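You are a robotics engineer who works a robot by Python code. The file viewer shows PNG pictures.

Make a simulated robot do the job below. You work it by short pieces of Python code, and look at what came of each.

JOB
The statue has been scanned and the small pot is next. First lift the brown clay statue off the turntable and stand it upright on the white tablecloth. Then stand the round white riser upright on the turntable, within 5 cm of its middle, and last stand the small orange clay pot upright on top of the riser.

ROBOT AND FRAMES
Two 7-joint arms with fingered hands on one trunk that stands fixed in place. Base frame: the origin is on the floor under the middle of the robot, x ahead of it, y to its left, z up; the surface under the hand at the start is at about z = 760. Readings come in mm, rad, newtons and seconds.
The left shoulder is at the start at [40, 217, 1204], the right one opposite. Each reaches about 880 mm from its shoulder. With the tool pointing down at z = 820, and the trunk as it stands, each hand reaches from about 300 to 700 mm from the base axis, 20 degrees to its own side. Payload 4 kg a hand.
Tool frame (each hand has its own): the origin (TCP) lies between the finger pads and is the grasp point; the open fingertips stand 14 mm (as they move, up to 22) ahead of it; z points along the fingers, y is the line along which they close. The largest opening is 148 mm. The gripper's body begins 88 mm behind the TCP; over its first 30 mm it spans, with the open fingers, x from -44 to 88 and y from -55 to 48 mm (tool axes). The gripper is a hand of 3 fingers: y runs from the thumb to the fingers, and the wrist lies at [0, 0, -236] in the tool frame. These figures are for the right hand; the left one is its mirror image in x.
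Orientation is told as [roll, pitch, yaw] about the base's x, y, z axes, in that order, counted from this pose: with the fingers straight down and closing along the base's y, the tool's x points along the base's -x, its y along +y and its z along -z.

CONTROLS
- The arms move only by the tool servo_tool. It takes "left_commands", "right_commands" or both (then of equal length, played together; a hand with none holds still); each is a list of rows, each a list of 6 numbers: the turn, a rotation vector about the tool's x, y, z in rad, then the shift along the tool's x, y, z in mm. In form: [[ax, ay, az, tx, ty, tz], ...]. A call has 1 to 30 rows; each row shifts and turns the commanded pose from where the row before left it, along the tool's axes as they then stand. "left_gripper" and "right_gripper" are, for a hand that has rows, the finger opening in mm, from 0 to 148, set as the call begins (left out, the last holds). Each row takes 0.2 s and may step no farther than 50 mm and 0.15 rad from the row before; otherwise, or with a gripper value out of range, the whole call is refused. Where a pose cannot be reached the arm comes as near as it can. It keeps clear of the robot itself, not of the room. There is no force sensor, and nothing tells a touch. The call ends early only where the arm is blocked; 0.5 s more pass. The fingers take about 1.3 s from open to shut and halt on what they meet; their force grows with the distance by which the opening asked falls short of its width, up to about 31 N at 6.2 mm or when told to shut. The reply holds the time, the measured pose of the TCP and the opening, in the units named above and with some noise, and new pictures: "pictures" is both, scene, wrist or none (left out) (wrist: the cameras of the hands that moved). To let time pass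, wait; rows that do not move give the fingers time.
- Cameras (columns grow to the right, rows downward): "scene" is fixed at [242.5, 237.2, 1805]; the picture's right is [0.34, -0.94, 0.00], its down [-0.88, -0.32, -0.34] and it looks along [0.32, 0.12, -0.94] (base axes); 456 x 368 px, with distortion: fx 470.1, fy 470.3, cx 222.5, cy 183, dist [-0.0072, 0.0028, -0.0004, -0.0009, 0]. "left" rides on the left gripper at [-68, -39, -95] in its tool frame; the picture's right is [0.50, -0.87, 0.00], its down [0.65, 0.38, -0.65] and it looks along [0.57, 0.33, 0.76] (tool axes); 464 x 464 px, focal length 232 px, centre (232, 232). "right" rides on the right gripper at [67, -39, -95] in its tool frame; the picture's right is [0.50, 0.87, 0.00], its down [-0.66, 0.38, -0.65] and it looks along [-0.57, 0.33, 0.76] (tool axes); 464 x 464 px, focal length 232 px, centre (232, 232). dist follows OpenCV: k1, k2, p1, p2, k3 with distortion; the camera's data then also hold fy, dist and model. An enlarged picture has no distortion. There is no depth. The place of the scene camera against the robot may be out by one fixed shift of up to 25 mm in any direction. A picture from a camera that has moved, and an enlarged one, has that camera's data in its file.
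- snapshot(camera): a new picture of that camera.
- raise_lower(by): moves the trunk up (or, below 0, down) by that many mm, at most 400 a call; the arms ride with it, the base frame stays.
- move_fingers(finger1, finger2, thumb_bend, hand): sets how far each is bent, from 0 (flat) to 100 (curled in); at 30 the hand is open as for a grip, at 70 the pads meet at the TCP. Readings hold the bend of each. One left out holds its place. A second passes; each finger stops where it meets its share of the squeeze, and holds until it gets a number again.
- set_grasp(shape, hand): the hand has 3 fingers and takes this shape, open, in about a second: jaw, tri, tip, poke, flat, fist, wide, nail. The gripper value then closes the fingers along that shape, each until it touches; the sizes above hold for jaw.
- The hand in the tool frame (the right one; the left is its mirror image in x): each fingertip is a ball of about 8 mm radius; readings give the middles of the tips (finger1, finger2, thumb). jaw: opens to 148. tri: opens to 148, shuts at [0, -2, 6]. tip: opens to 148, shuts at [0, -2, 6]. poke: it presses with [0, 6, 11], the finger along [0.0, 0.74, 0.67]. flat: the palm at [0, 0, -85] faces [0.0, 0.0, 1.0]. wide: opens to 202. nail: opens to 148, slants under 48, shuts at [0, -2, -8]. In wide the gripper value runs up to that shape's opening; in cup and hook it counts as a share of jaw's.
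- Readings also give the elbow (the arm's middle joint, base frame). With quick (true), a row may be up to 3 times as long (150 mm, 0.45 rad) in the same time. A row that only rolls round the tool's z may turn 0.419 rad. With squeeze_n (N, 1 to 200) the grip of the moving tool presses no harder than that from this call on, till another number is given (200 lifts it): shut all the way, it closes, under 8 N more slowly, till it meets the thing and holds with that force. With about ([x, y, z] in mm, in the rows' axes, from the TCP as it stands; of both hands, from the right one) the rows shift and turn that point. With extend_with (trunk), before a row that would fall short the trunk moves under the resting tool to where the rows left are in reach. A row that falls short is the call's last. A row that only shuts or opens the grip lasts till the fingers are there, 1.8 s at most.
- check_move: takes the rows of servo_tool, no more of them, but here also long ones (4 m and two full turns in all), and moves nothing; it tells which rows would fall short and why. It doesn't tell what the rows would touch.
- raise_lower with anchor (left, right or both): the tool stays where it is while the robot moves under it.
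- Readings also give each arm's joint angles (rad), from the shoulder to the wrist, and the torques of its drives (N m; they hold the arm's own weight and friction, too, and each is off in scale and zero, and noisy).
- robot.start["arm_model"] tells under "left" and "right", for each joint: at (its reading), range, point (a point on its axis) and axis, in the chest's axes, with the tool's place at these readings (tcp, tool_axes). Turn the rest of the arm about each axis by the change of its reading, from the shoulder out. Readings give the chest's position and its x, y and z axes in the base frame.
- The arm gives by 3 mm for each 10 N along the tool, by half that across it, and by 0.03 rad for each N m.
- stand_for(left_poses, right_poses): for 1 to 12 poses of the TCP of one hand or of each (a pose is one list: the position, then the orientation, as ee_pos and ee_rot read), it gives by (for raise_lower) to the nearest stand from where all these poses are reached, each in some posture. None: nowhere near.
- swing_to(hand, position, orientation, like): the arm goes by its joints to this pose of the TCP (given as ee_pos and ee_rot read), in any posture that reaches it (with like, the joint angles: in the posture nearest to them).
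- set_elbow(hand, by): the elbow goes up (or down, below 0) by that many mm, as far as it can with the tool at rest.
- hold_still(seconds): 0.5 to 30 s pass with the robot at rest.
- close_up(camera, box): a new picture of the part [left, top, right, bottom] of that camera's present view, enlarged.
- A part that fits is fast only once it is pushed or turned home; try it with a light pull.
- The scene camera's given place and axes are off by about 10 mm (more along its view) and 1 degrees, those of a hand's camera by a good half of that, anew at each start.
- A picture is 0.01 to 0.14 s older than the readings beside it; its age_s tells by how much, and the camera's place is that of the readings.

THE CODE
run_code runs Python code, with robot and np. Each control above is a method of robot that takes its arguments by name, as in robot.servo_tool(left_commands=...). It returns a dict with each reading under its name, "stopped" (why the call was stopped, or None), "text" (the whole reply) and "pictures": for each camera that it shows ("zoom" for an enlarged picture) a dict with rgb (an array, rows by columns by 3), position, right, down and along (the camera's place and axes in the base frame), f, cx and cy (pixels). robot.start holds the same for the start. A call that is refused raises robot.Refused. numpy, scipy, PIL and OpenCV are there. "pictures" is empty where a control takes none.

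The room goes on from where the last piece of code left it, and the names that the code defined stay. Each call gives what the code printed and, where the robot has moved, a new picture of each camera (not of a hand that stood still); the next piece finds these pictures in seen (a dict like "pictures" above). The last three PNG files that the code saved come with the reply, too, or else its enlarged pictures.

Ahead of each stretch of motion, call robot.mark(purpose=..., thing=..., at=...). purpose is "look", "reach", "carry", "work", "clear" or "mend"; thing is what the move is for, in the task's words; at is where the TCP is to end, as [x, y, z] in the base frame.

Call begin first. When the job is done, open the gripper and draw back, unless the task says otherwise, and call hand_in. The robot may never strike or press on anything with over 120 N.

Request:
begin()

```text
The code runs in /workdir/runs/start0.
time: 0.0
left_ee_pos: [433.7, 481.8, 1157.8]
left_ee_rot: [-0.001, 0.0, 0.002]
left_opening: 147.7
left_shape: jaw
left_bend: [30.0, 30.0, 30.0]
left_fingertips: [[-70.8, 41.4, 6.2], [71.1, 40.8, 6.1], [-0.3, -81.9, 5.4]]
left_joint angles: [-0.353, 2.269, 0.236, 1.541, -1.429, 1.703, -1.962]
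left_joint torques: [11.06, 11.82, 4.81, -3.03, 0.14, -0.03, -0.02]
left_elbow: [148.7, 493.8, 1421.2]
right_ee_pos: [451.6, 37.5, 1241.2]
right_ee_rot: [0.001, 0.001, 0.0]
right_opening: 147.9
right_shape: jaw
right_bend: [30.0, 30.0, 30.0]
right_fingertips: [[70.8, 40.6, 5.8], [-71.8, 40.8, 5.8], [-0.5, -81.9, 5.7]]
right_joint angles: [2.112, 0.077, -1.477, 1.3, -1.916, 2.3, 2.044]
right_joint torques: [13.94, 2.49, 5.84, -3.36, 0.37, -0.23, 0.29]
right_elbow: [352.9, -214.0, 1396.5]
trunk travel left (down, up): [-375.0, 131.0]
chest position: [5.2, 1.9, 1203.2]
chest axes: [[1.0, -0.0002, -0.0041], [0.0002, 1.0, -0.002], [0.0041, 0.002, 1.0]]
at 0 s; pictures: scene, right, left
```

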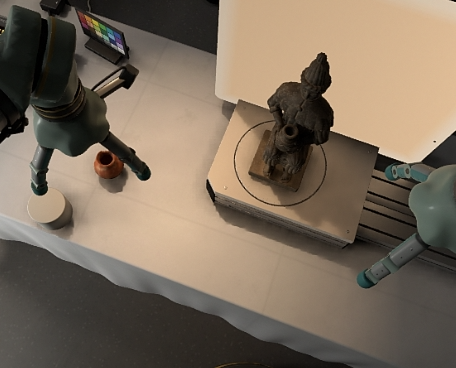

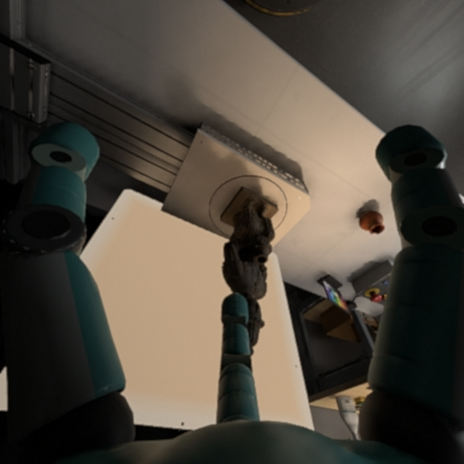

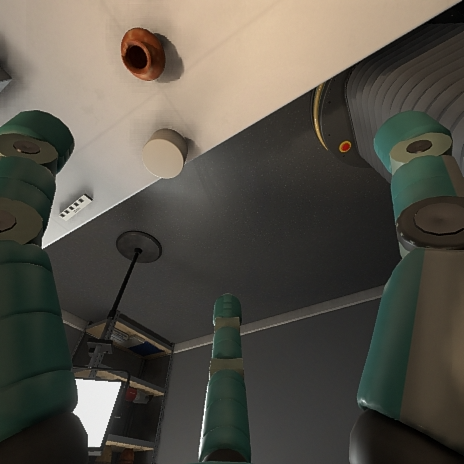

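```python
import json
from PIL import Image
S=robot.start
print(S.keys())
for k,v in S['pictures'].items():
    print(k,{a:(b if a!='rgb' else b.shape) for a,b in v.items()})
print(S['arm_model'])
def save(p,name,scale=1):
    im=Image.fromarray(np.asarray(p['rgb']).astype(np.uint8))
    if scale!=1: im=im.resize((int(im.width*scale),int(im.height*scale)),Image.LANCZOS)
    im.save(name)
save(S['pictures']['scene'],'s.png',2.5)
save(S['pictures']['right'],'r.png',2.2)
save(S['pictures']['left'],'l.png',2.2)
```

```text
dict_keys(['stopped', 'text', 'time', 'left_ee_pos', 'left_ee_rot', 'left_opening', 'left_shape', 'left_bend', 'left_fingertips', 'left_joint angles', 'left_joint torques', 'left_elbow', 'right_ee_pos', 'right_ee_rot', 'right_opening', 'right_shape', 'right_bend', 'right_fingertips', 'right_joint angles', 'right_joint torques', 'right_elbow', 'trunk travel left (down, up)', 'chest position', 'chest axes', 'pictures', 'arm_model'])
scene {'position': array([ 242.5,  237.2, 1805. ]), 'right': array([ 0.3444, -0.9388,  0.    ]), 'down': array([-0.8822, -0.3236, -0.3422]), 'along': array([ 0.3212,  0.1178, -0.9396]), 'f': 470.1, 'cx': 222.5, 'cy': 183.0, 'fy': 470.3, 'dist': array([-0.0072,  0.0028, -0.0004, -0.0009,  0.    ]), 'model': 'radial', 'age_s': 0.057, 'rgb': (368, 456, 3)}
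right {'position': array([ 384.6,   -1.8, 1335.5]), 'right': array([-0.498 ,  0.8672,  0.0012]), 'down': array([0.6572, 0.3766, 0.6528]), 'along': array([ 0.5657,  0.3259, -0.7575]), 'f': 231.7, 'cx': 232.0, 'cy': 232.0, 'age_s': 0.051, 'rgb': (464, 464, 3)}
left {'position': array([ 502.6,  444.7, 1254.7]), 'right': array([-0.5008, -0.8655,  0.0012]), 'down': array([-0.6543,  0.3796,  0.6542]), 'along': array([-0.5667,  0.3268, -0.7563]), 'f': 231.7, 'cx': 232.0, 'cy': 232.0, 'age_s': 0.047, 'rgb': (464, 464, 3)}
{'left': {'at': [-0.35186, 2.2684, 0.23632, 1.5406, -1.42925, 1.70274, -1.96105], 'range': [[-1.15192, 2.96706], [-0.40143, 2.56563], [-2.56563, 2.56563], [0.03491, 2.51327], [-2.86234, 2.86234], [-2.86234, 2.86234], [-3.00197, 3.00197]], 'point': [[35.1, 144.0, 1.3], [35.1, 214.2, 1.4], [59.1, 298.0, 67.7], [144.4, 489.1, 217.6], [237.3, 501.0, 223.1], [422.7, 477.0, 195.8], [423.1, 477.2, 140.8]], 'axis': [[0.0, -1.0, -0.002], [0.9401, 0.0007, -0.3409], [-0.219, -0.7652, -0.6054], [-0.034, 0.6261, -0.779], [-0.9813, 0.1268, 0.1447], [-0.3326, 0.7995, 0.5002], [-0.0074, -0.0031, 1.0]], 'slides': [False, False, False, False, False, False, False], 'tcp': [424.4, 477.7, -39.9], 'tool_axes': [[-1.0, 0.0007, -0.0074], [0.0006, 1.0, 0.0031], [0.0074, 0.0031, -1.0]]}, 'right': {'at': [2.11098, 0.07592, -1.47672, 1.3001, -1.9162, 2.30087, 2.04448], 'range': [[-1.15192, 2.96706], [-0.40143, 2.56563], [-2.56563, 2.56563], [0.03491, 2.51327], [-2.86234, 2.86234], [-2.86234, 2.86234], [-3.00197, 3.00197]], 'point': [[35.1, -148.8, 0.7], [35.1, -219.0, 0.5], [128.6, -227.4, 57.1], [347.2, -217.2, 192.7], [393.4, -144.2, 229.3], [439.4, 32.5, 277.5], [439.8, 32.7, 222.5]], 'axis': [[0.0, -1.0, -0.002], [0.5178, 0.0017, -0.8555], [0.853, -0.0769, 0.5161], [-0.5216, -0.0953,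 0.8479], [0.2436, 0.9358, 0.255], [-0.3915, 0.7726, -0.4998], [0.0064, 0.0037, -1.0]], 'slides': [False, False, False, False, False, False, False], 'tcp': [440.9, 33.4, 41.8], 'tool_axes': [[-1.0, 0.0005, -0.0064], [0.0004, 1.0, 0.0037], [0.0064, 0.0037, -1.0]]}}
at 0 s; pictures: s.png, r.png, l.png
```

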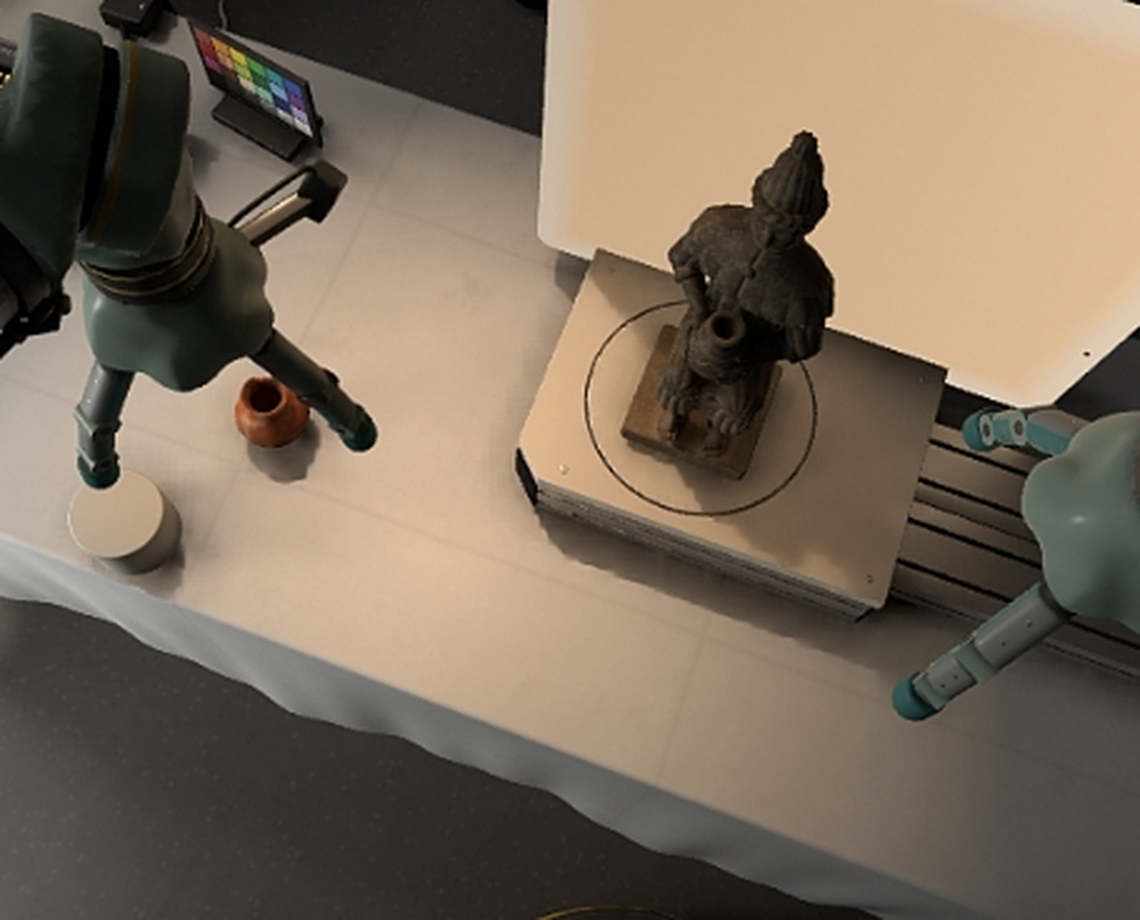

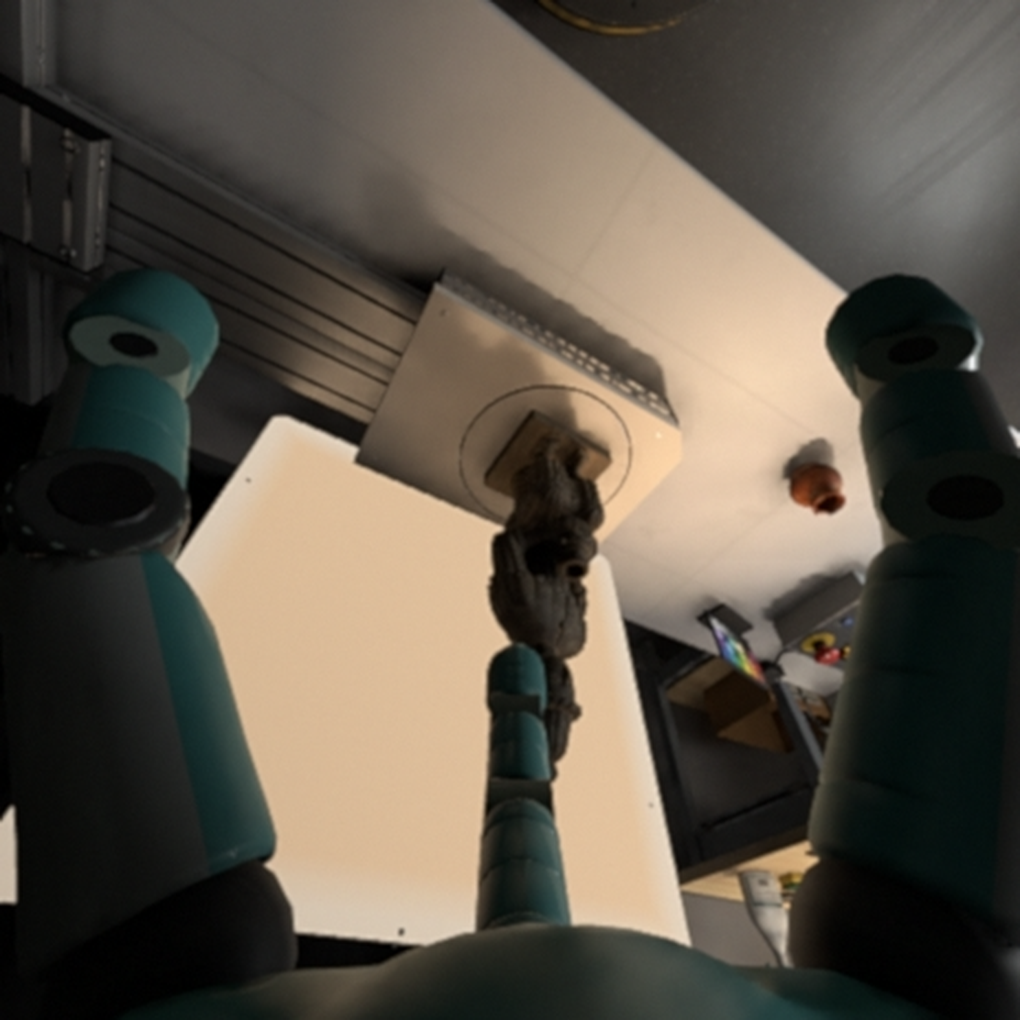

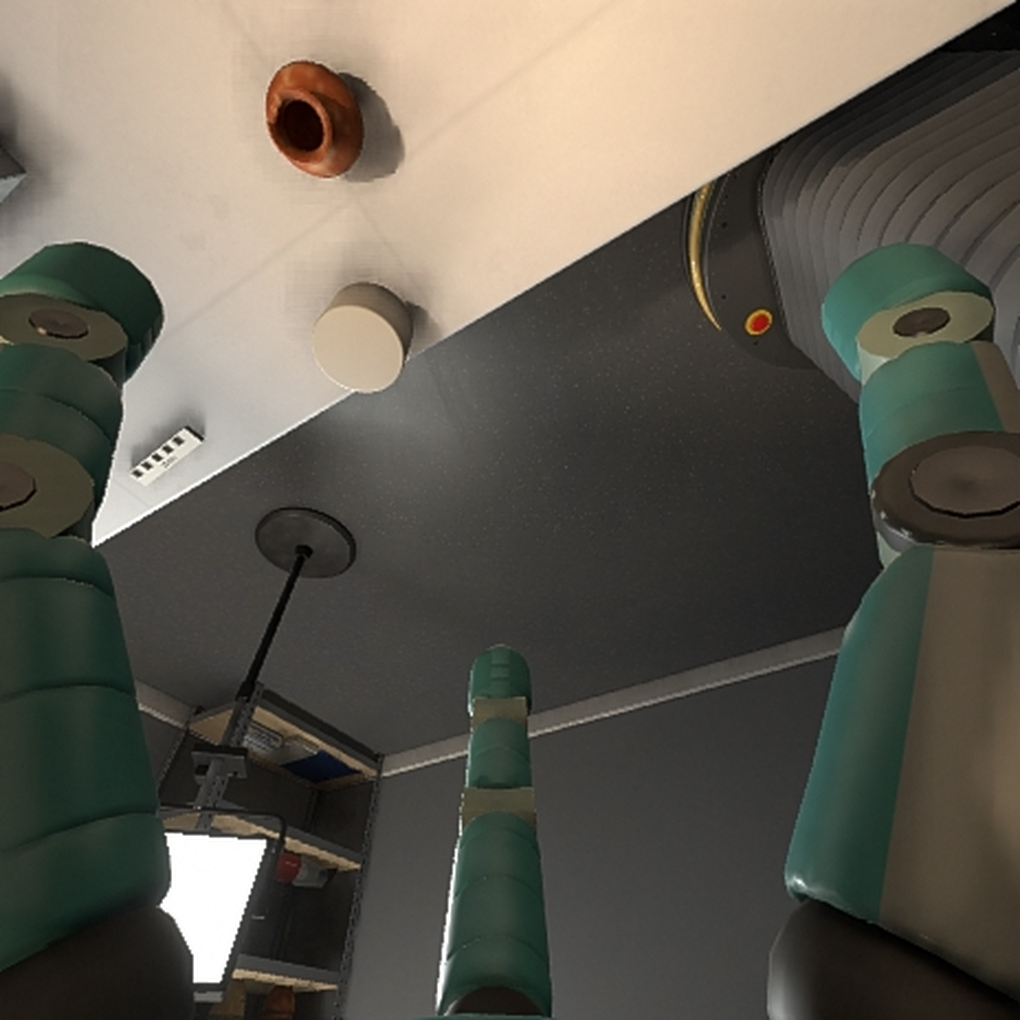

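```python
Z={}
def zoom(cam,box,name):
    r=robot.close_up(camera=cam,box=box)
    p=r['pictures']['zoom']
    Z[name]=p
    save(p,name+'.png')
    print(name,{a:(b if a!='rgb' else b.shape) for a,b in p.items()})
    return p
zoom('scene',[215,40,365,220],'zs1')
zoom('right',[180,160,320,360],'zr1')
zoom('scene',[10,130,150,250],'zs2')
```

```text
zs1 {'position': array([ 242.5,  237.2, 1805. ]), 'right': array([ 0.3444, -0.9388,  0.    ]), 'down': array([-0.8822, -0.3236, -0.3422]), 'along': array([ 0.3212,  0.1178, -0.9396]), 'f': 971.9, 'cx': 88.1, 'cy': 295.8, 'age_s': 0.057, 'rgb': (373, 456, 3)}
zr1 {'position': array([ 384.6,   -1.8, 1335.5]), 'right': array([-0.498 ,  0.8672,  0.0012]), 'down': array([0.6572, 0.3766, 0.6528]), 'along': array([ 0.5657,  0.3259, -0.7575]), 'f': 537.5, 'cx': 190.2, 'cy': 167.0, 'age_s': 0.051, 'rgb': (464, 464, 3)}
zs2 {'position': array([ 242.5,  237.2, 1805. ]), 'right': array([ 0.3444, -0.9388,  0.    ]), 'down': array([-0.8822, -0.3236, -0.3422]), 'along': array([ 0.3212,  0.1178, -0.9396]), 'f': 1458.9, 'cx': 670.2, 'cy': 164.2, 'age_s': 0.057, 'rgb': (373, 456, 3)}
at 0 s; pictures: zs1.png, zr1.png, zs2.png
```

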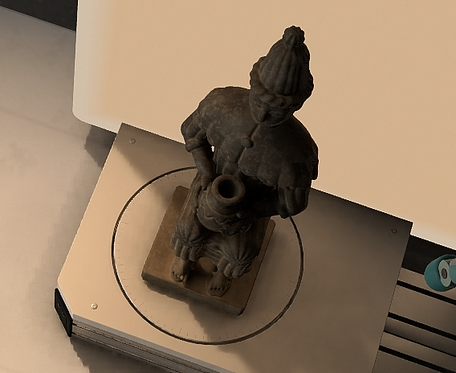

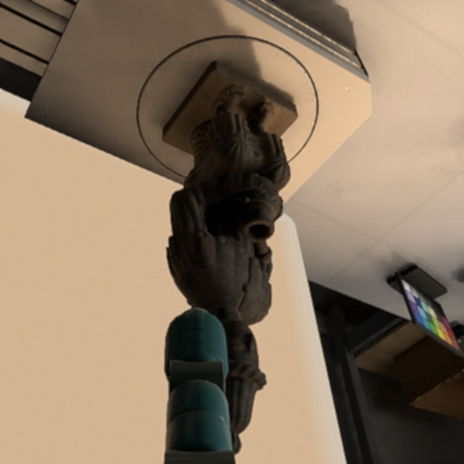

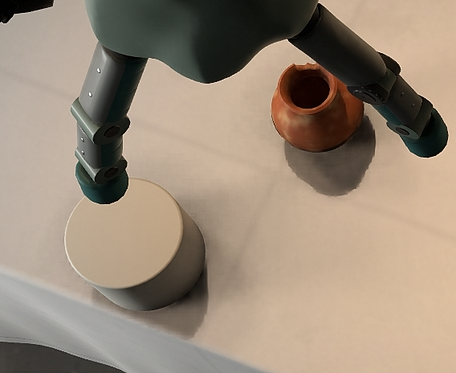

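```python
def zoomb(cam,box,name,gain=1.0,scale=2,gamma=1.0):
    r=robot.close_up(camera=cam,box=box)
    p=r['pictures']['zoom']
    Z[name]=p
    a=np.clip(((p['rgb']/255.)**gamma)*gain*255,0,255).astype(np.uint8)
    im=Image.fromarray(a); im=im.resize((im.width*scale,im.height*scale),Image.LANCZOS); im.save(name+'.png')
    print(name,{a:(b if a!='rgb' else b.shape) for a,b in p.items() if a in('f','cx','cy','rgb')})
    return p
zoomb('scene',[255,45,345,135],'a1',1.1,2,0.6)
zoomb('scene',[230,110,330,210],'a2',1.1,2,0.6)
zoomb('right',[200,165,300,265],'a3',1.1,2,0.6)
```

```text
a1 {'f': 1942.9, 'cx': -92.7, 'cy': 570.6, 'rgb': (373, 456, 3)}
a2 {'f': 1751.3, 'cx': 13.4, 'cy': 271.8, 'rgb': (373, 456, 3)}
a3 {'f': 1075.1, 'cx': 148.5, 'cy': 310.9, 'rgb': (464, 464, 3)}
at 0 s; pictures: a1.png, a2.png, a3.png
```

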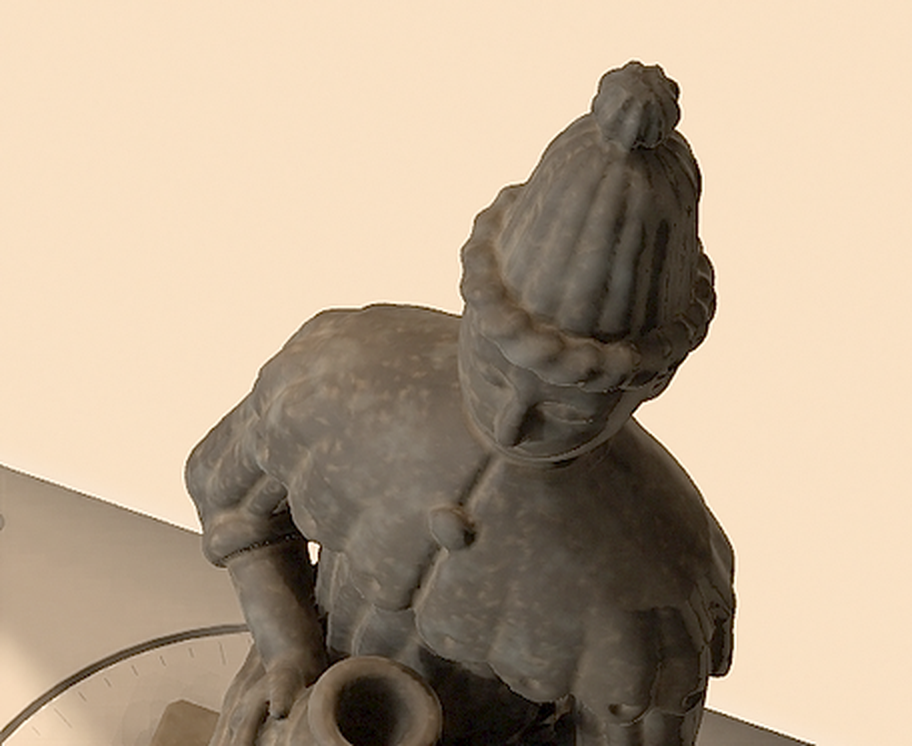

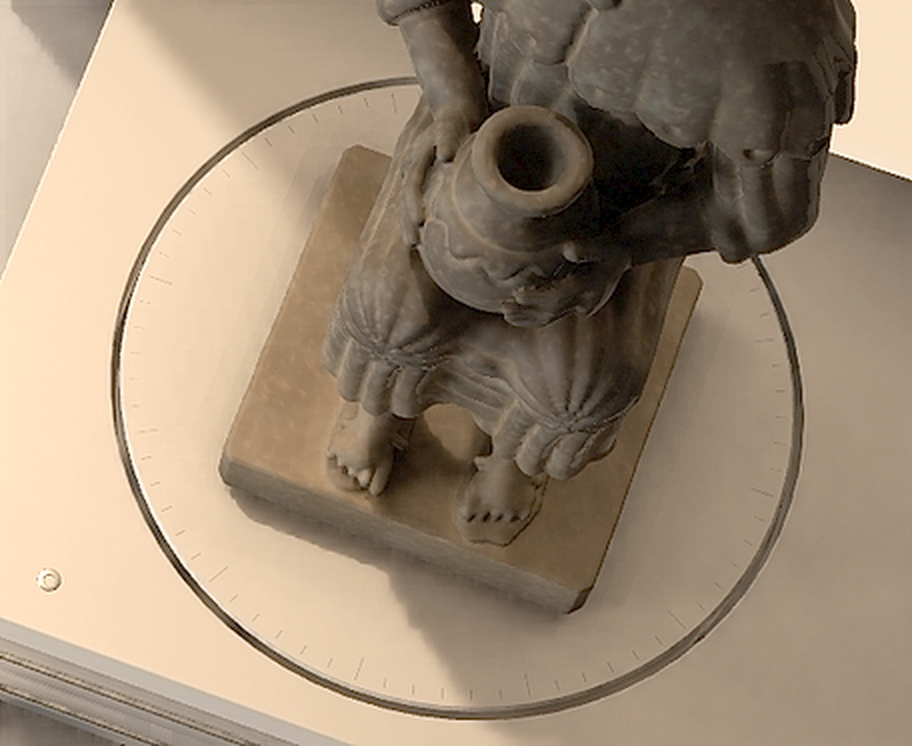

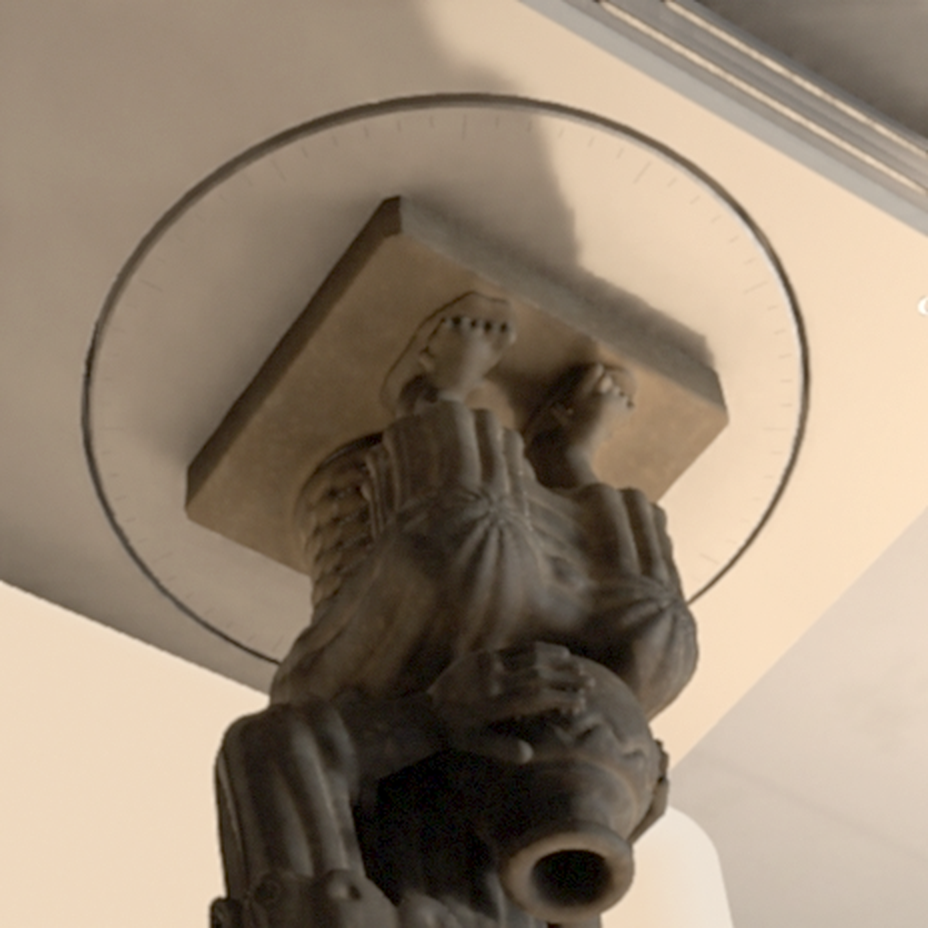

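```python
zoomb('right',[190,245,310,365],'a4',1.1,2,0.6)
zoomb('left',[105,15,195,105],'a5',1.0,2,0.9)
zoomb('left',[125,110,205,190],'a6',1.0,2,1)
```

```text
a4 {'f': 895.9, 'cx': 162.4, 'cy': -50.3, 'rgb': (464, 464, 3)}
a5 {'f': 1194.5, 'cx': 654.8, 'cy': 1118.8, 'rgb': (464, 464, 3)}
a6 {'f': 1343.8, 'cx': 620.6, 'cy': 707.6, 'rgb': (464, 464, 3)}
at 0 s; pictures: a4.png, a5.png, a6.png
```

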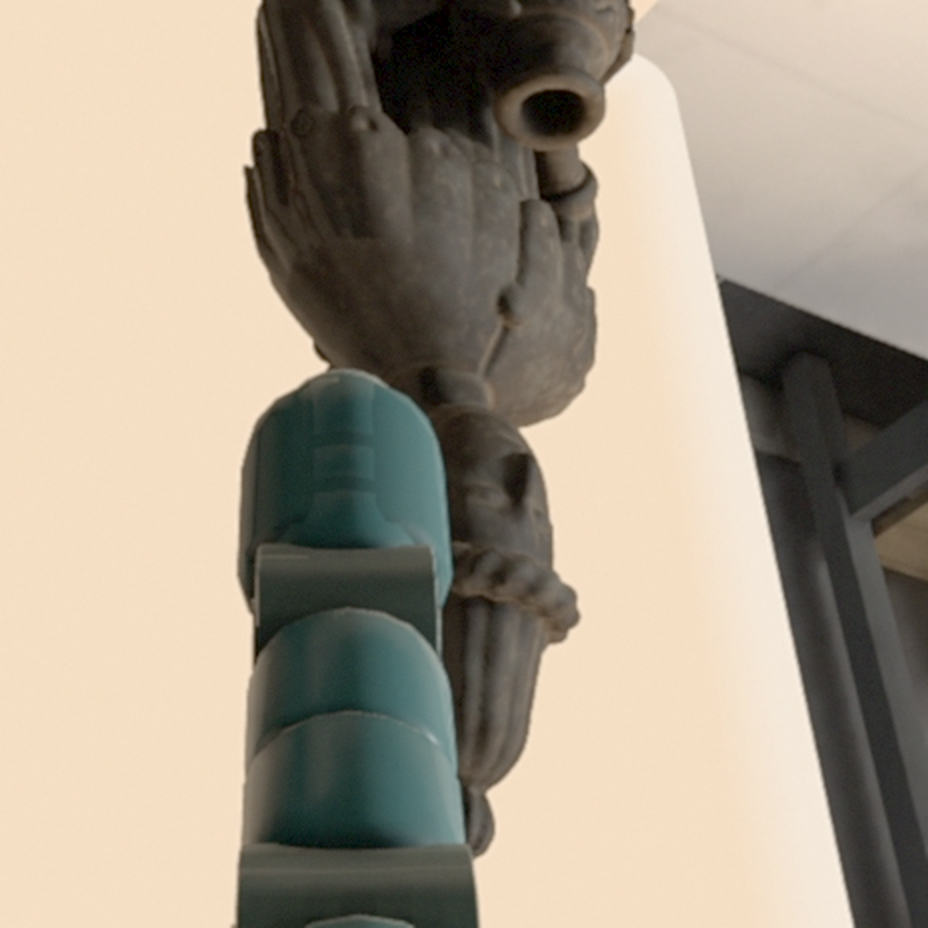

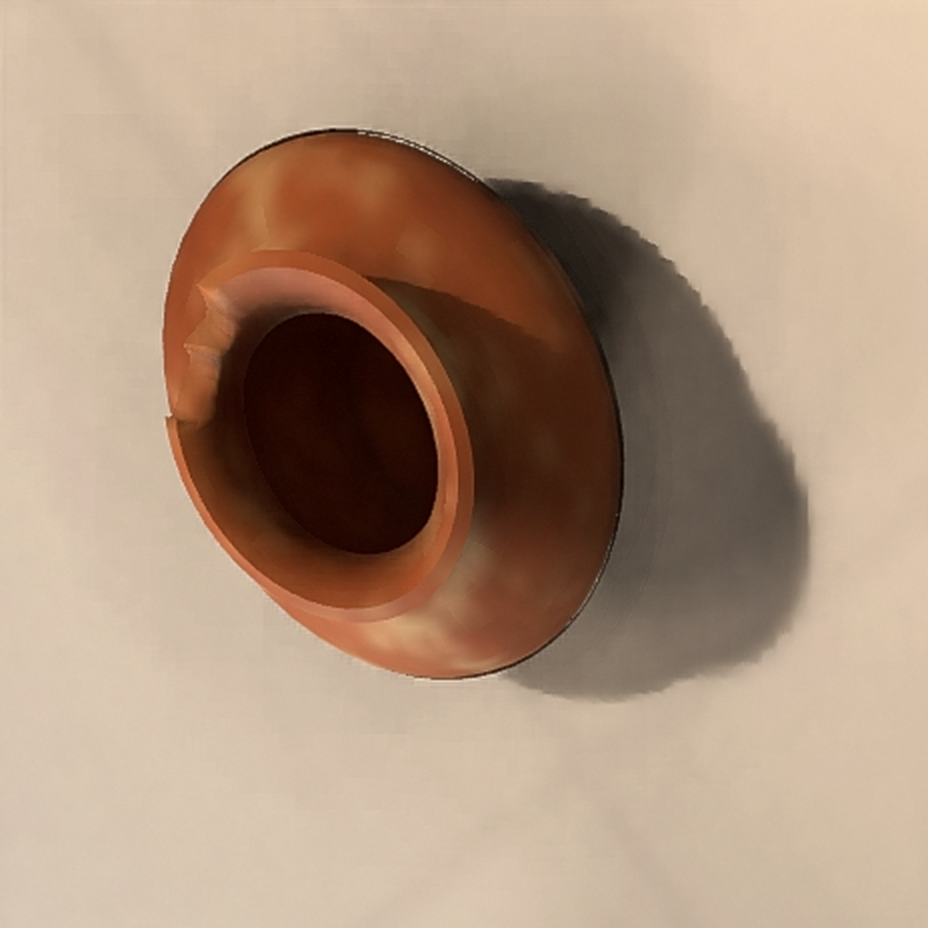

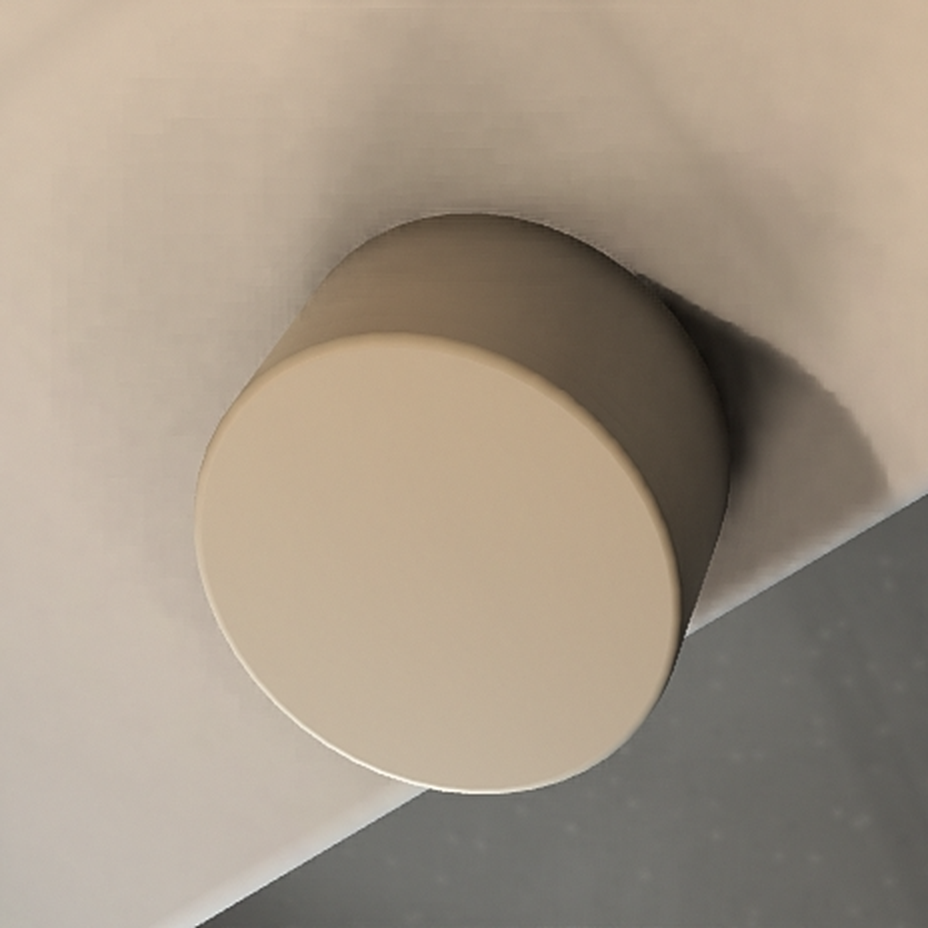

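```python
def ray(p,u,v,s=1):
    u=(u+0.5)/s-0.5; v=(v+0.5)/s-0.5
    x=(u-p['cx'])/p['f']; y=(v-p['cy'])/p.get('fy',p['f'])
    d=p['along']+x*p['right']+y*p['down']
    return np.array(p['position'],float), d/np.linalg.norm(d)
def tri(*rays):
    A=np.zeros((3,3));b=np.zeros(3)
    for o,d in rays:
        M=np.eye(3)-np.outer(d,d);A+=M;b+=M@o
    X=np.linalg.solve(A,b)
    return X,[round(float(np.linalg.norm((np.eye(3)-np.outer(d,d))@(X-o))),1) for o,d in rays]
def onz(r,z):
    o,d=r; return o+d*(z-o[2])/d[2]
def proj(p,X,s=1):
    q=np.asarray(X,float)-p['position']
    z=q@p['along']
    return np.stack([(p['cx']+p['f']*(q@p['right'])/z+0.5)*s-0.5,(p['cy']+p.get('fy',p['f'])*(q@p['down'])/z+0.5)*s-0.5],-1)
np.set_printoptions(precision=1,suppress=True)
R2=lambda n,u,v:ray(Z[n],u,v,2)
pts={
'plinth front right(-y) top':(R2('a2',583,590),R2('a3',394,235)),
'plinth front right bot':(R2('a2',572,613),R2('a3',394,197)),
'plinth front left top':(R2('a2',222,463),R2('a3',727,418)),
'plinth back right top':(R2('a2',699,275),R2('a3',187,513)),
'jug mouth':(R2('a2',532,155),R2('a3',567,875)),
'screw':(R2('a2',48,579),R2('a3',928,305)),
'knee r':(R2('a2',572,417),R2('a3',495,513)),
'knee l':(R2('a2',392,360),R2('a3',668,603)),
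'button':(R2('a1',451,526),R2('a4',510,303)),
'nose':(R2('a1',507,440),R2('a4',520,462)),
'hat tip':(R2('a1',636,100),R2('a4',470,825)),
'cape stud':(R2('a1',622,711),R2('a4',362,120)),
'pot mouth':(ray(Z['zs2'],309,88),R2('a5',322,436)),
'riser top':(ray(Z['zs2'],124,233),R2('a6',438,563)),
}
for k,v in pts.items(): print(k,*tri(*v))
P=S['pictures']
print('pot, right cam',tri(ray(Z['zs2'],309,88),R2('a5',322,436),ray(P['right'],827,504,2.2)))
print('pot, hands only',tri(R2('a5',322,436),ray(P['right'],827,504,2.2)))
```

```text
plinth front right(-y) top [656.2 195.7 756.7] [8.8, 8.8]
plinth front right bot [655.9 196.1 734. ] [8.5, 8.5]
plinth front left top [652.  316.6 772.6] [9.2, 9.2]
plinth back right top [770.1 189.3 770.4] [12.1, 12.1]
jug mouth [681.1 251.1 977.2] [7.8, 7.8]
screw [601.1 359.2 747.2] [5.6, 5.6]
knee r [653.1 218.7 886.2] [7.2, 7.2]
knee l [649.8 271.7 893.9] [8.1, 8.1]
button [ 702.   246.7 1033.3] [8.4, 8.4]
nose [ 694.1  240.  1088.1] [9.1, 9.1]
hat tip [ 725.4  237.9 1164.6] [6.7, 6.7]
cape stud [691.6 195.4 996.8] [9.5, 9.5]
pot mouth [537.5 591.5 861. ] [21.8, 21.8]
riser top [400.3 693.4 791.5] [22.8, 22.8]
pot, right cam (array([555.5, 615.6, 788.6]), [25.0, 21.5, 7.4])
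pot, hands only (array([552. , 585.2, 812.3]), [2.1, 2.1])
at 0 s; pictures: none, as the robot has not moved
```

```python
from scipy.spatial.transform import Rotation as Rot
from PIL import ImageDraw
R0=np.diag([-1.,1.,-1.])
def Rof(rpy): return Rot.from_euler('xyz',rpy).as_matrix()@R0
def pose(r,h): return np.array(r[h+'_ee_pos'],float),Rof(r[h+'_ee_rot'])
def tips(r,h):
    p,R=pose(r,h); return np.array([p+R@np.array(t) for t in r[h+'_fingertips']])
TL=tips(S,'left');TR=tips(S,'right')
print(TL,TR)
def mark_img(name,pts,s=2,gain=1.1,gamma=0.6,r=8,out=None,cam=None):
    p=cam or Z[name]
    a=np.clip(((p['rgb']/255.)**gamma)*gain*255,0,255).astype(np.uint8)
    im=Image.fromarray(a); im=im.resize((int(im.width*s),int(im.height*s)),Image.LANCZOS)
    d=ImageDraw.Draw(im)
    for X in pts:
        dep=(np.array(X)-p['position'])@p['along']
        if dep<=0: continue
        u,v=proj(p,X,s); rr=max(r*p['f']*s/dep,2)
        d.ellipse([u-rr,v-rr,u+rr,v+rr],outline=(255,0,0))
    im.save((out or name)+'.png')
zoomb('scene',[15,130,165,215],'b1');zoomb('scene',[345,150,455,300],'b2')
mark_img('b1',TL);mark_img('b2',TR)
print(proj(Z['b1'],TL,2),proj(Z['b2'],TR,2))
```

```text
[[ 504.4  523.3 1151.6]
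 [ 362.5  522.5 1151.7]
 [ 434.2  399.9 1152.5]] [[ 380.8   78.1 1235.5]
 [ 523.4   78.3 1235.4]
 [ 452.1  -44.4 1235.4]]
b1 {'f': 1428.9, 'cx': 630.7, 'cy': 217.9, 'rgb': (373, 456, 3)}
b2 {'f': 1164.0, 'cx': -126.6, 'cy': 81.7, 'rgb': (373, 456, 3)}
[[565.1  45.6]
 [318.5 542. ]
 [904.7 442.7]] [[ 565.1  680.2]
 [ 690.8  158.3]
 [1123.4  577.4]]
at 0 s; pictures: b1.png, b2.png
```

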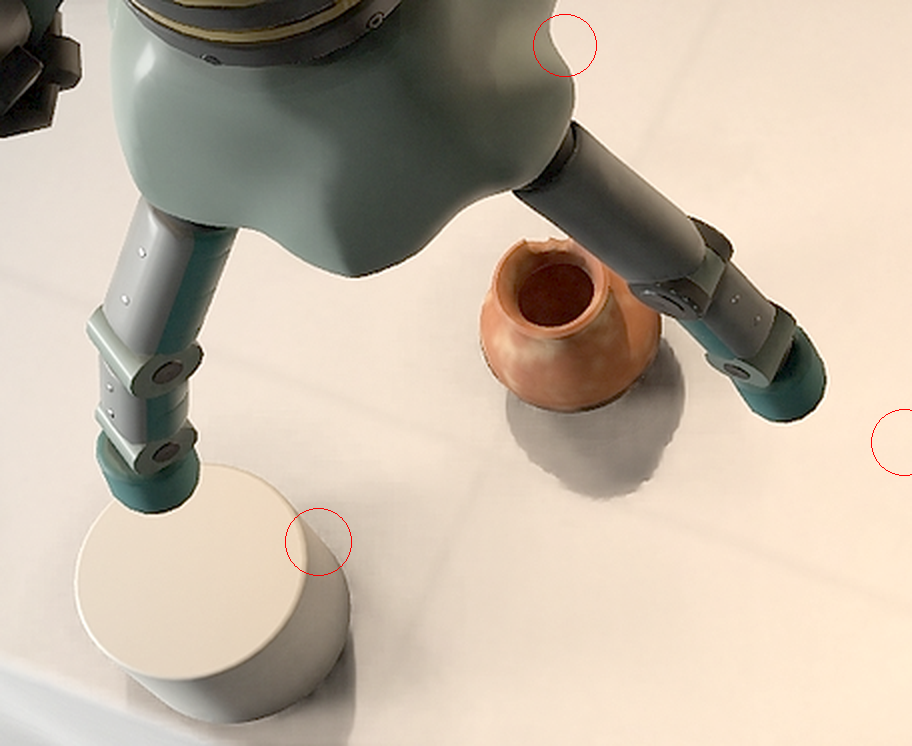

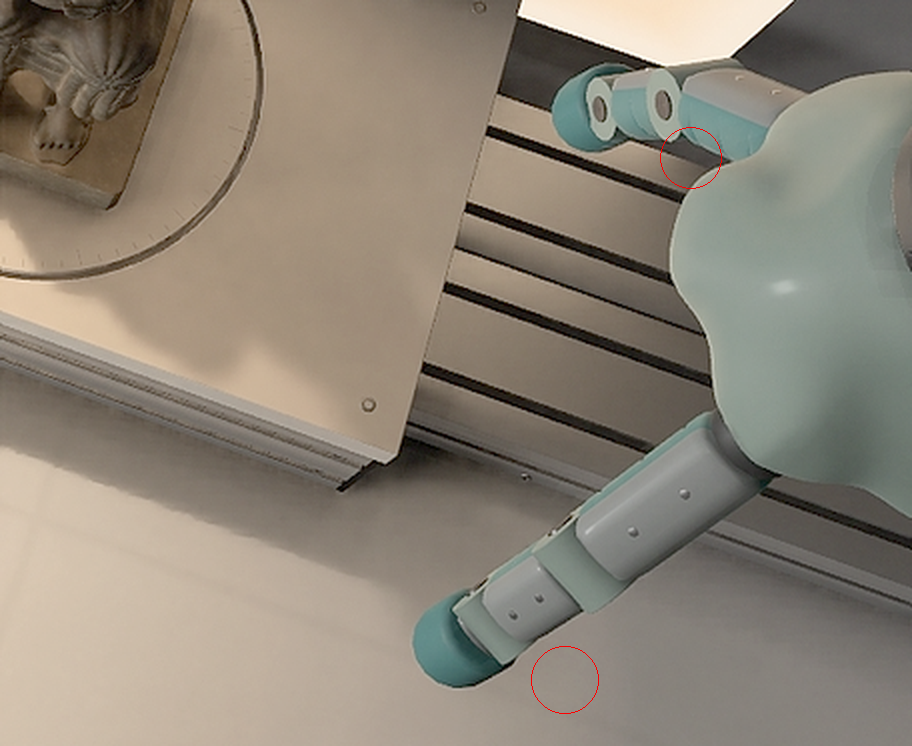

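```python
mark_img(None,TL,cam=P['left'],out='c1',gamma=0.7);mark_img(None,TR,cam=P['right'],out='c2',gamma=0.7)
zoomb('right',[150,100,340,260],'c3',1.1,2,0.7)
```

```text
c3 {'f': 565.8, 'cx': 200.3, 'cy': 359.0, 'rgb': (464, 464, 3)}
at 0 s; pictures: c1.png, c2.png, c3.png
```

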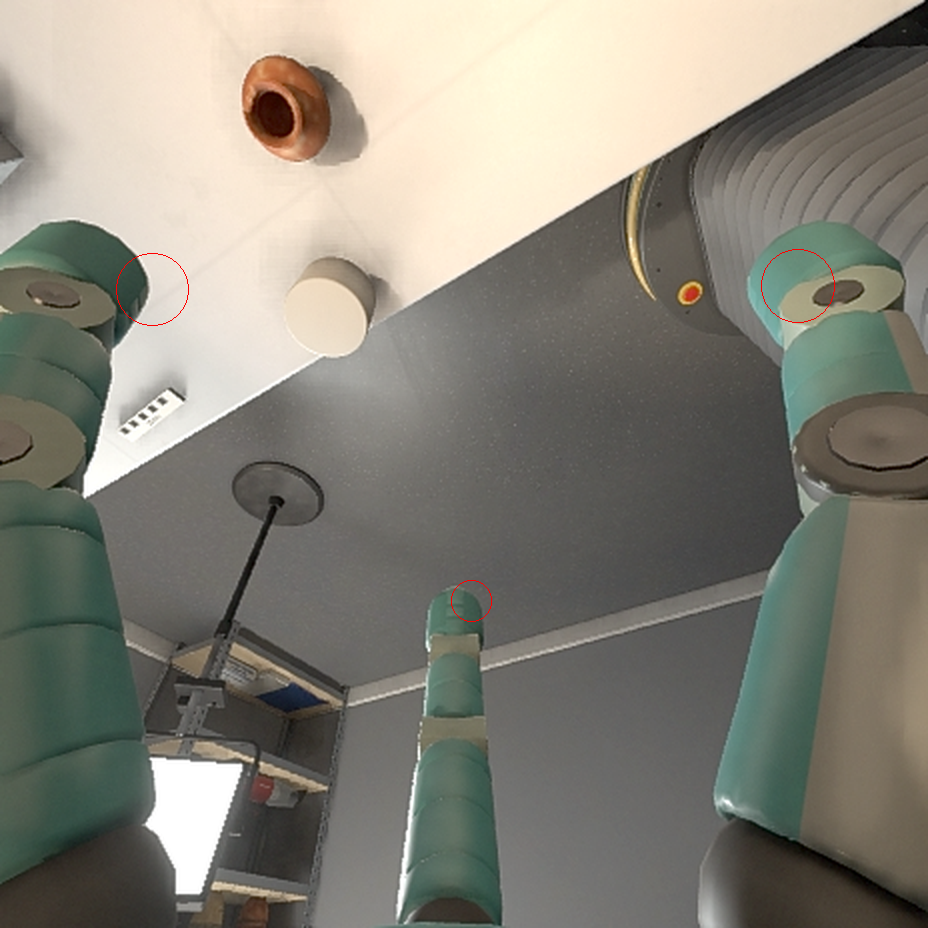

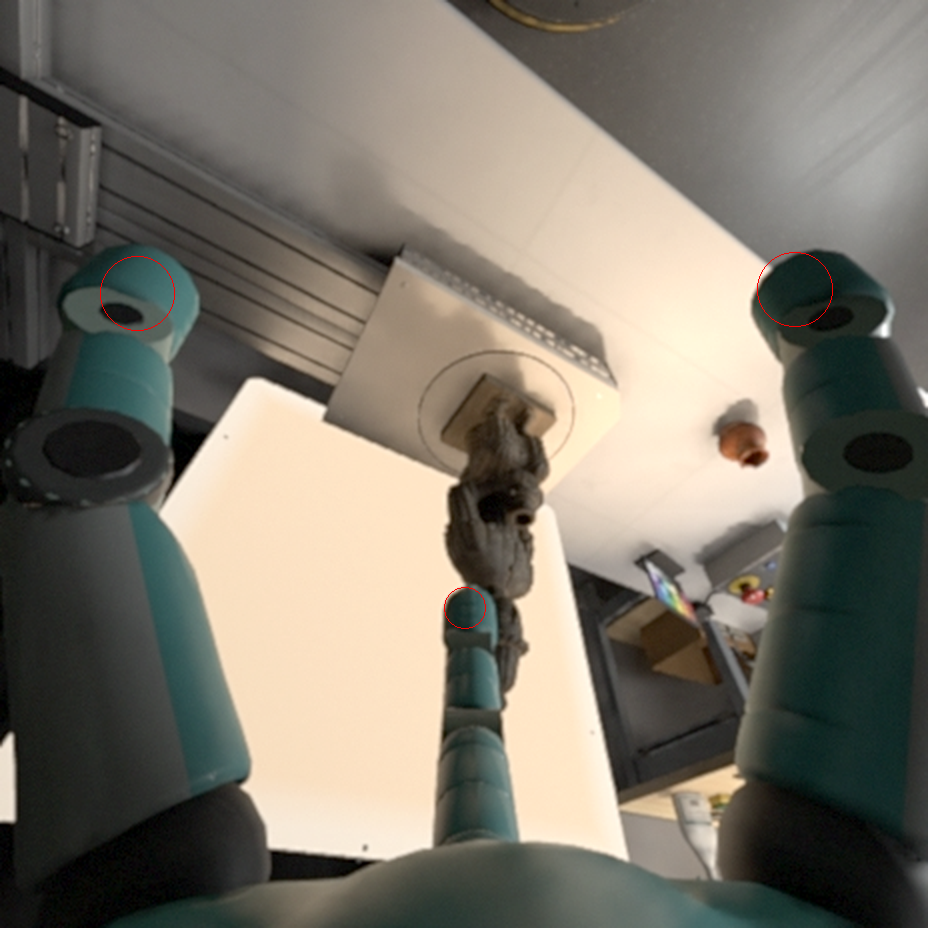

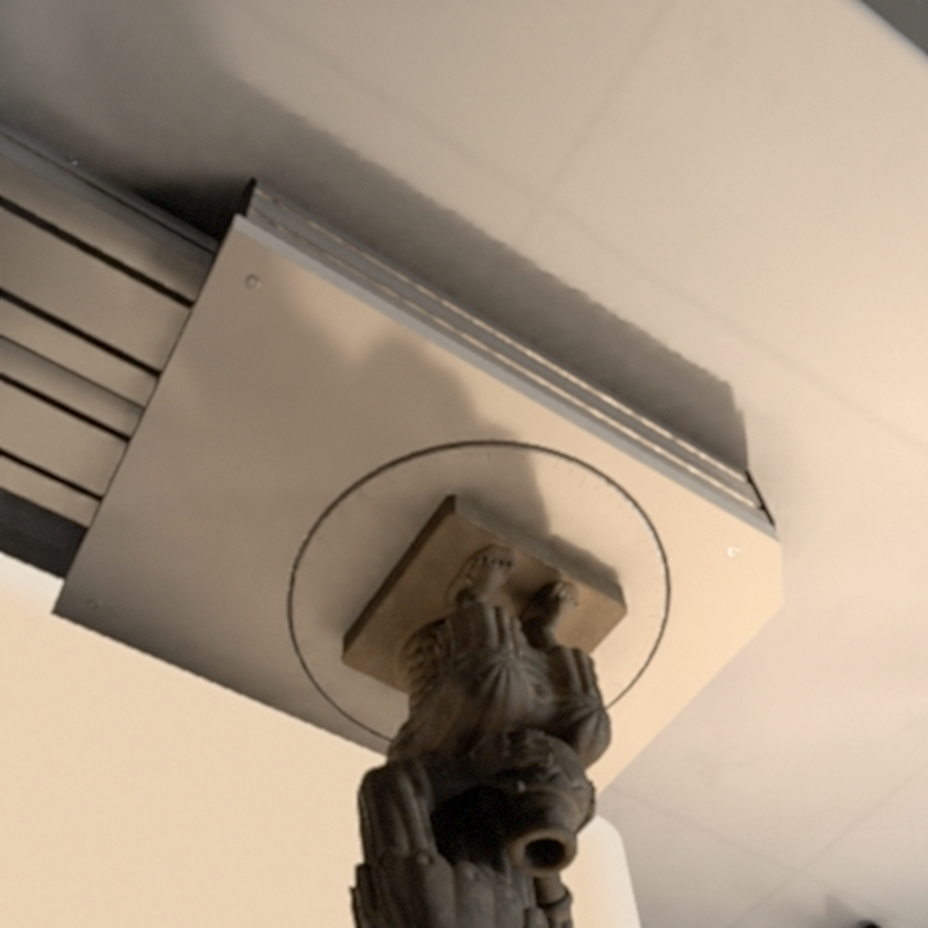

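```python
zoomb('scene',[195,90,395,260],'d1',1.1,2,0.7)
zoomb('scene',[30,0,170,100],'d2',1.1,2,0.7)
zoomb('right',[300,190,410,330],'d3',1.1,2,0.7)
```

```text
d1 {'f': 1028.6, 'cx': 68.9, 'cy': 203.7, 'rgb': (373, 456, 3)}
d2 {'f': 1530.2, 'cx': 626.6, 'cy': 619.1, 'rgb': (373, 456, 3)}
d3 {'f': 767.9, 'cx': -175.7, 'cy': 139.2, 'rgb': (464, 464, 3)}
at 0 s; pictures: d1.png, d2.png, d3.png
```

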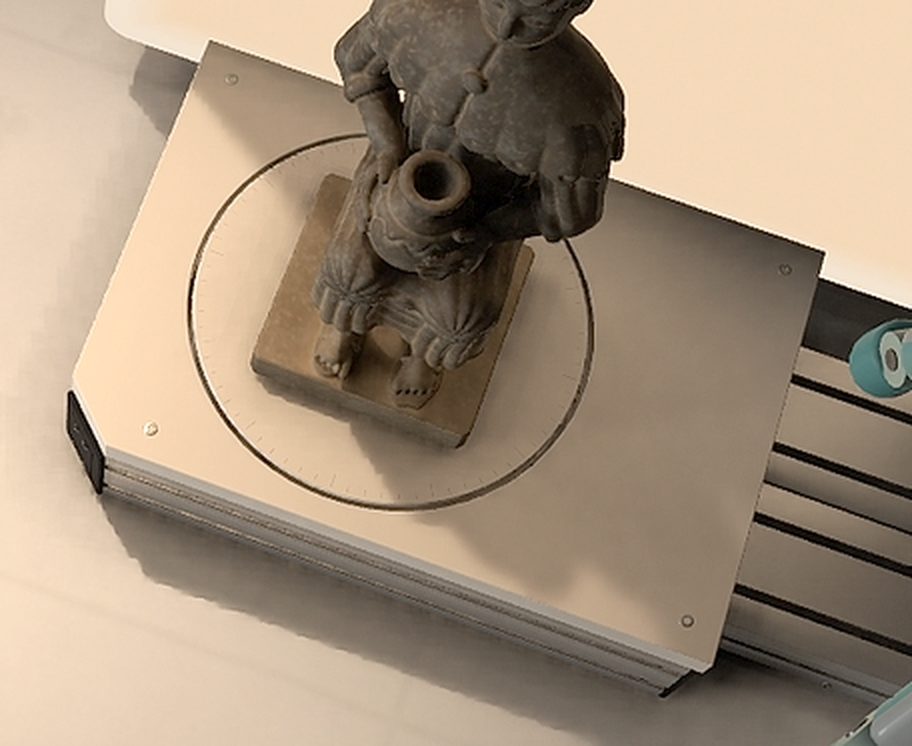

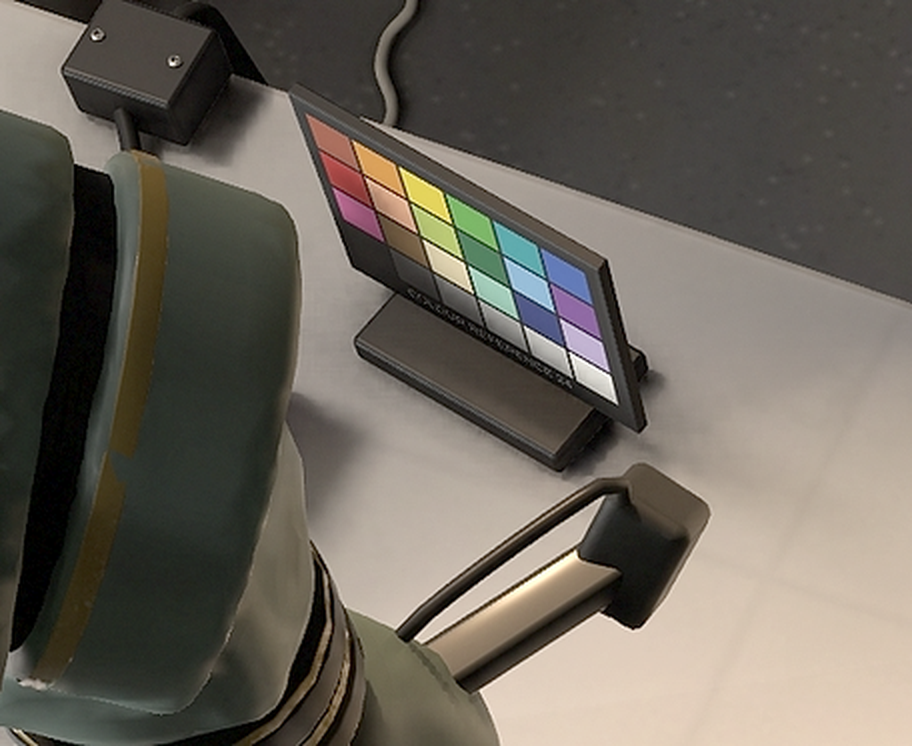

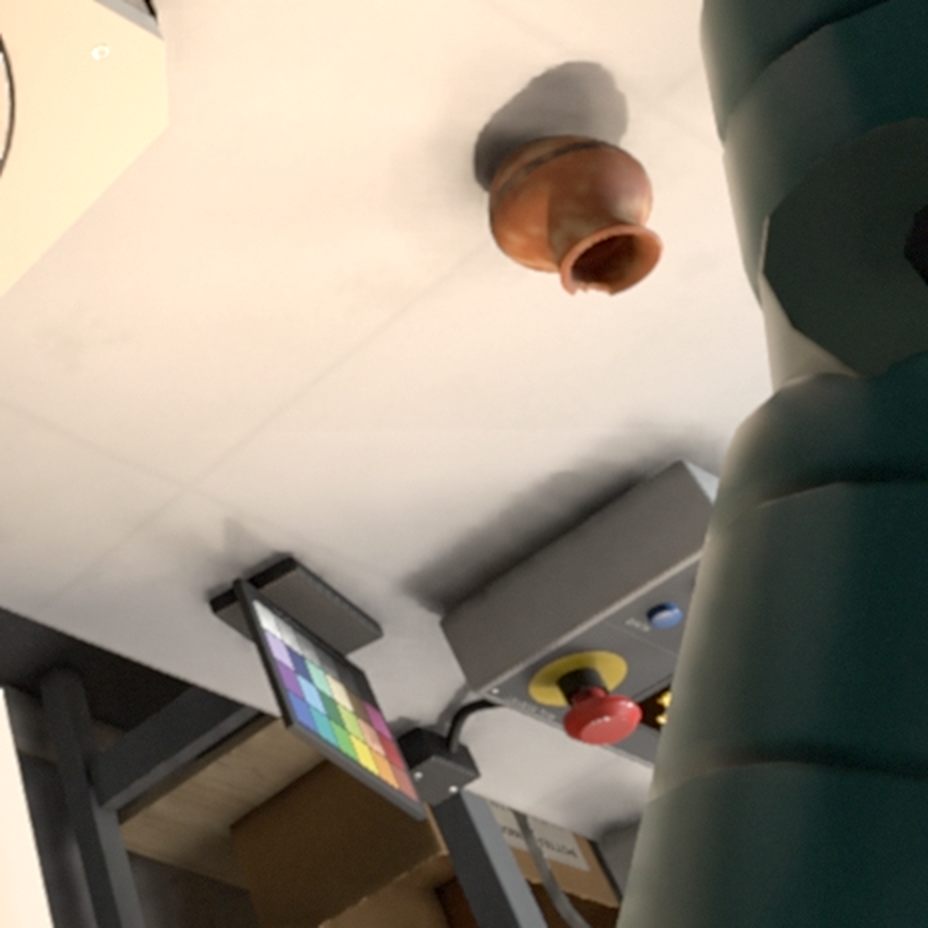

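```python
import cv2
def enh(p,name,s=2,k=25,g=10):
    a=p['rgb'].astype(np.float32).mean(2)
    b=cv2.GaussianBlur(a,(0,0),1.2)-cv2.GaussianBlur(a,(0,0),k/3)
    im=Image.fromarray(np.clip(128+g*b,0,255).astype(np.uint8)); im=im.resize((int(im.width*s),int(im.height*s)),Image.LANCZOS); im.save(name+'.png')
r=robot.close_up(camera='scene',box=[0,0,456,368]);Z['sfull']=r['pictures']['zoom'];print({a:b for a,b in Z['sfull'].items() if a!='rgb'})
enh(Z['sfull'],'e1',2.5,15,14);enh(P['left'],'e2',2,15,14);enh(P['right'],'e3',2,15,14)
```

```text
{'position': array([ 242.5,  237.2, 1805. ]), 'right': array([ 0.3, -0.9,  0. ]), 'down': array([-0.9, -0.3, -0.3]), 'along': array([ 0.3,  0.1, -0.9]), 'f': 468.8, 'cx': 222.0, 'cy': 185.0, 'age_s': 0.057}
at 0 s; pictures: e1.png, e2.png, e3.png
```

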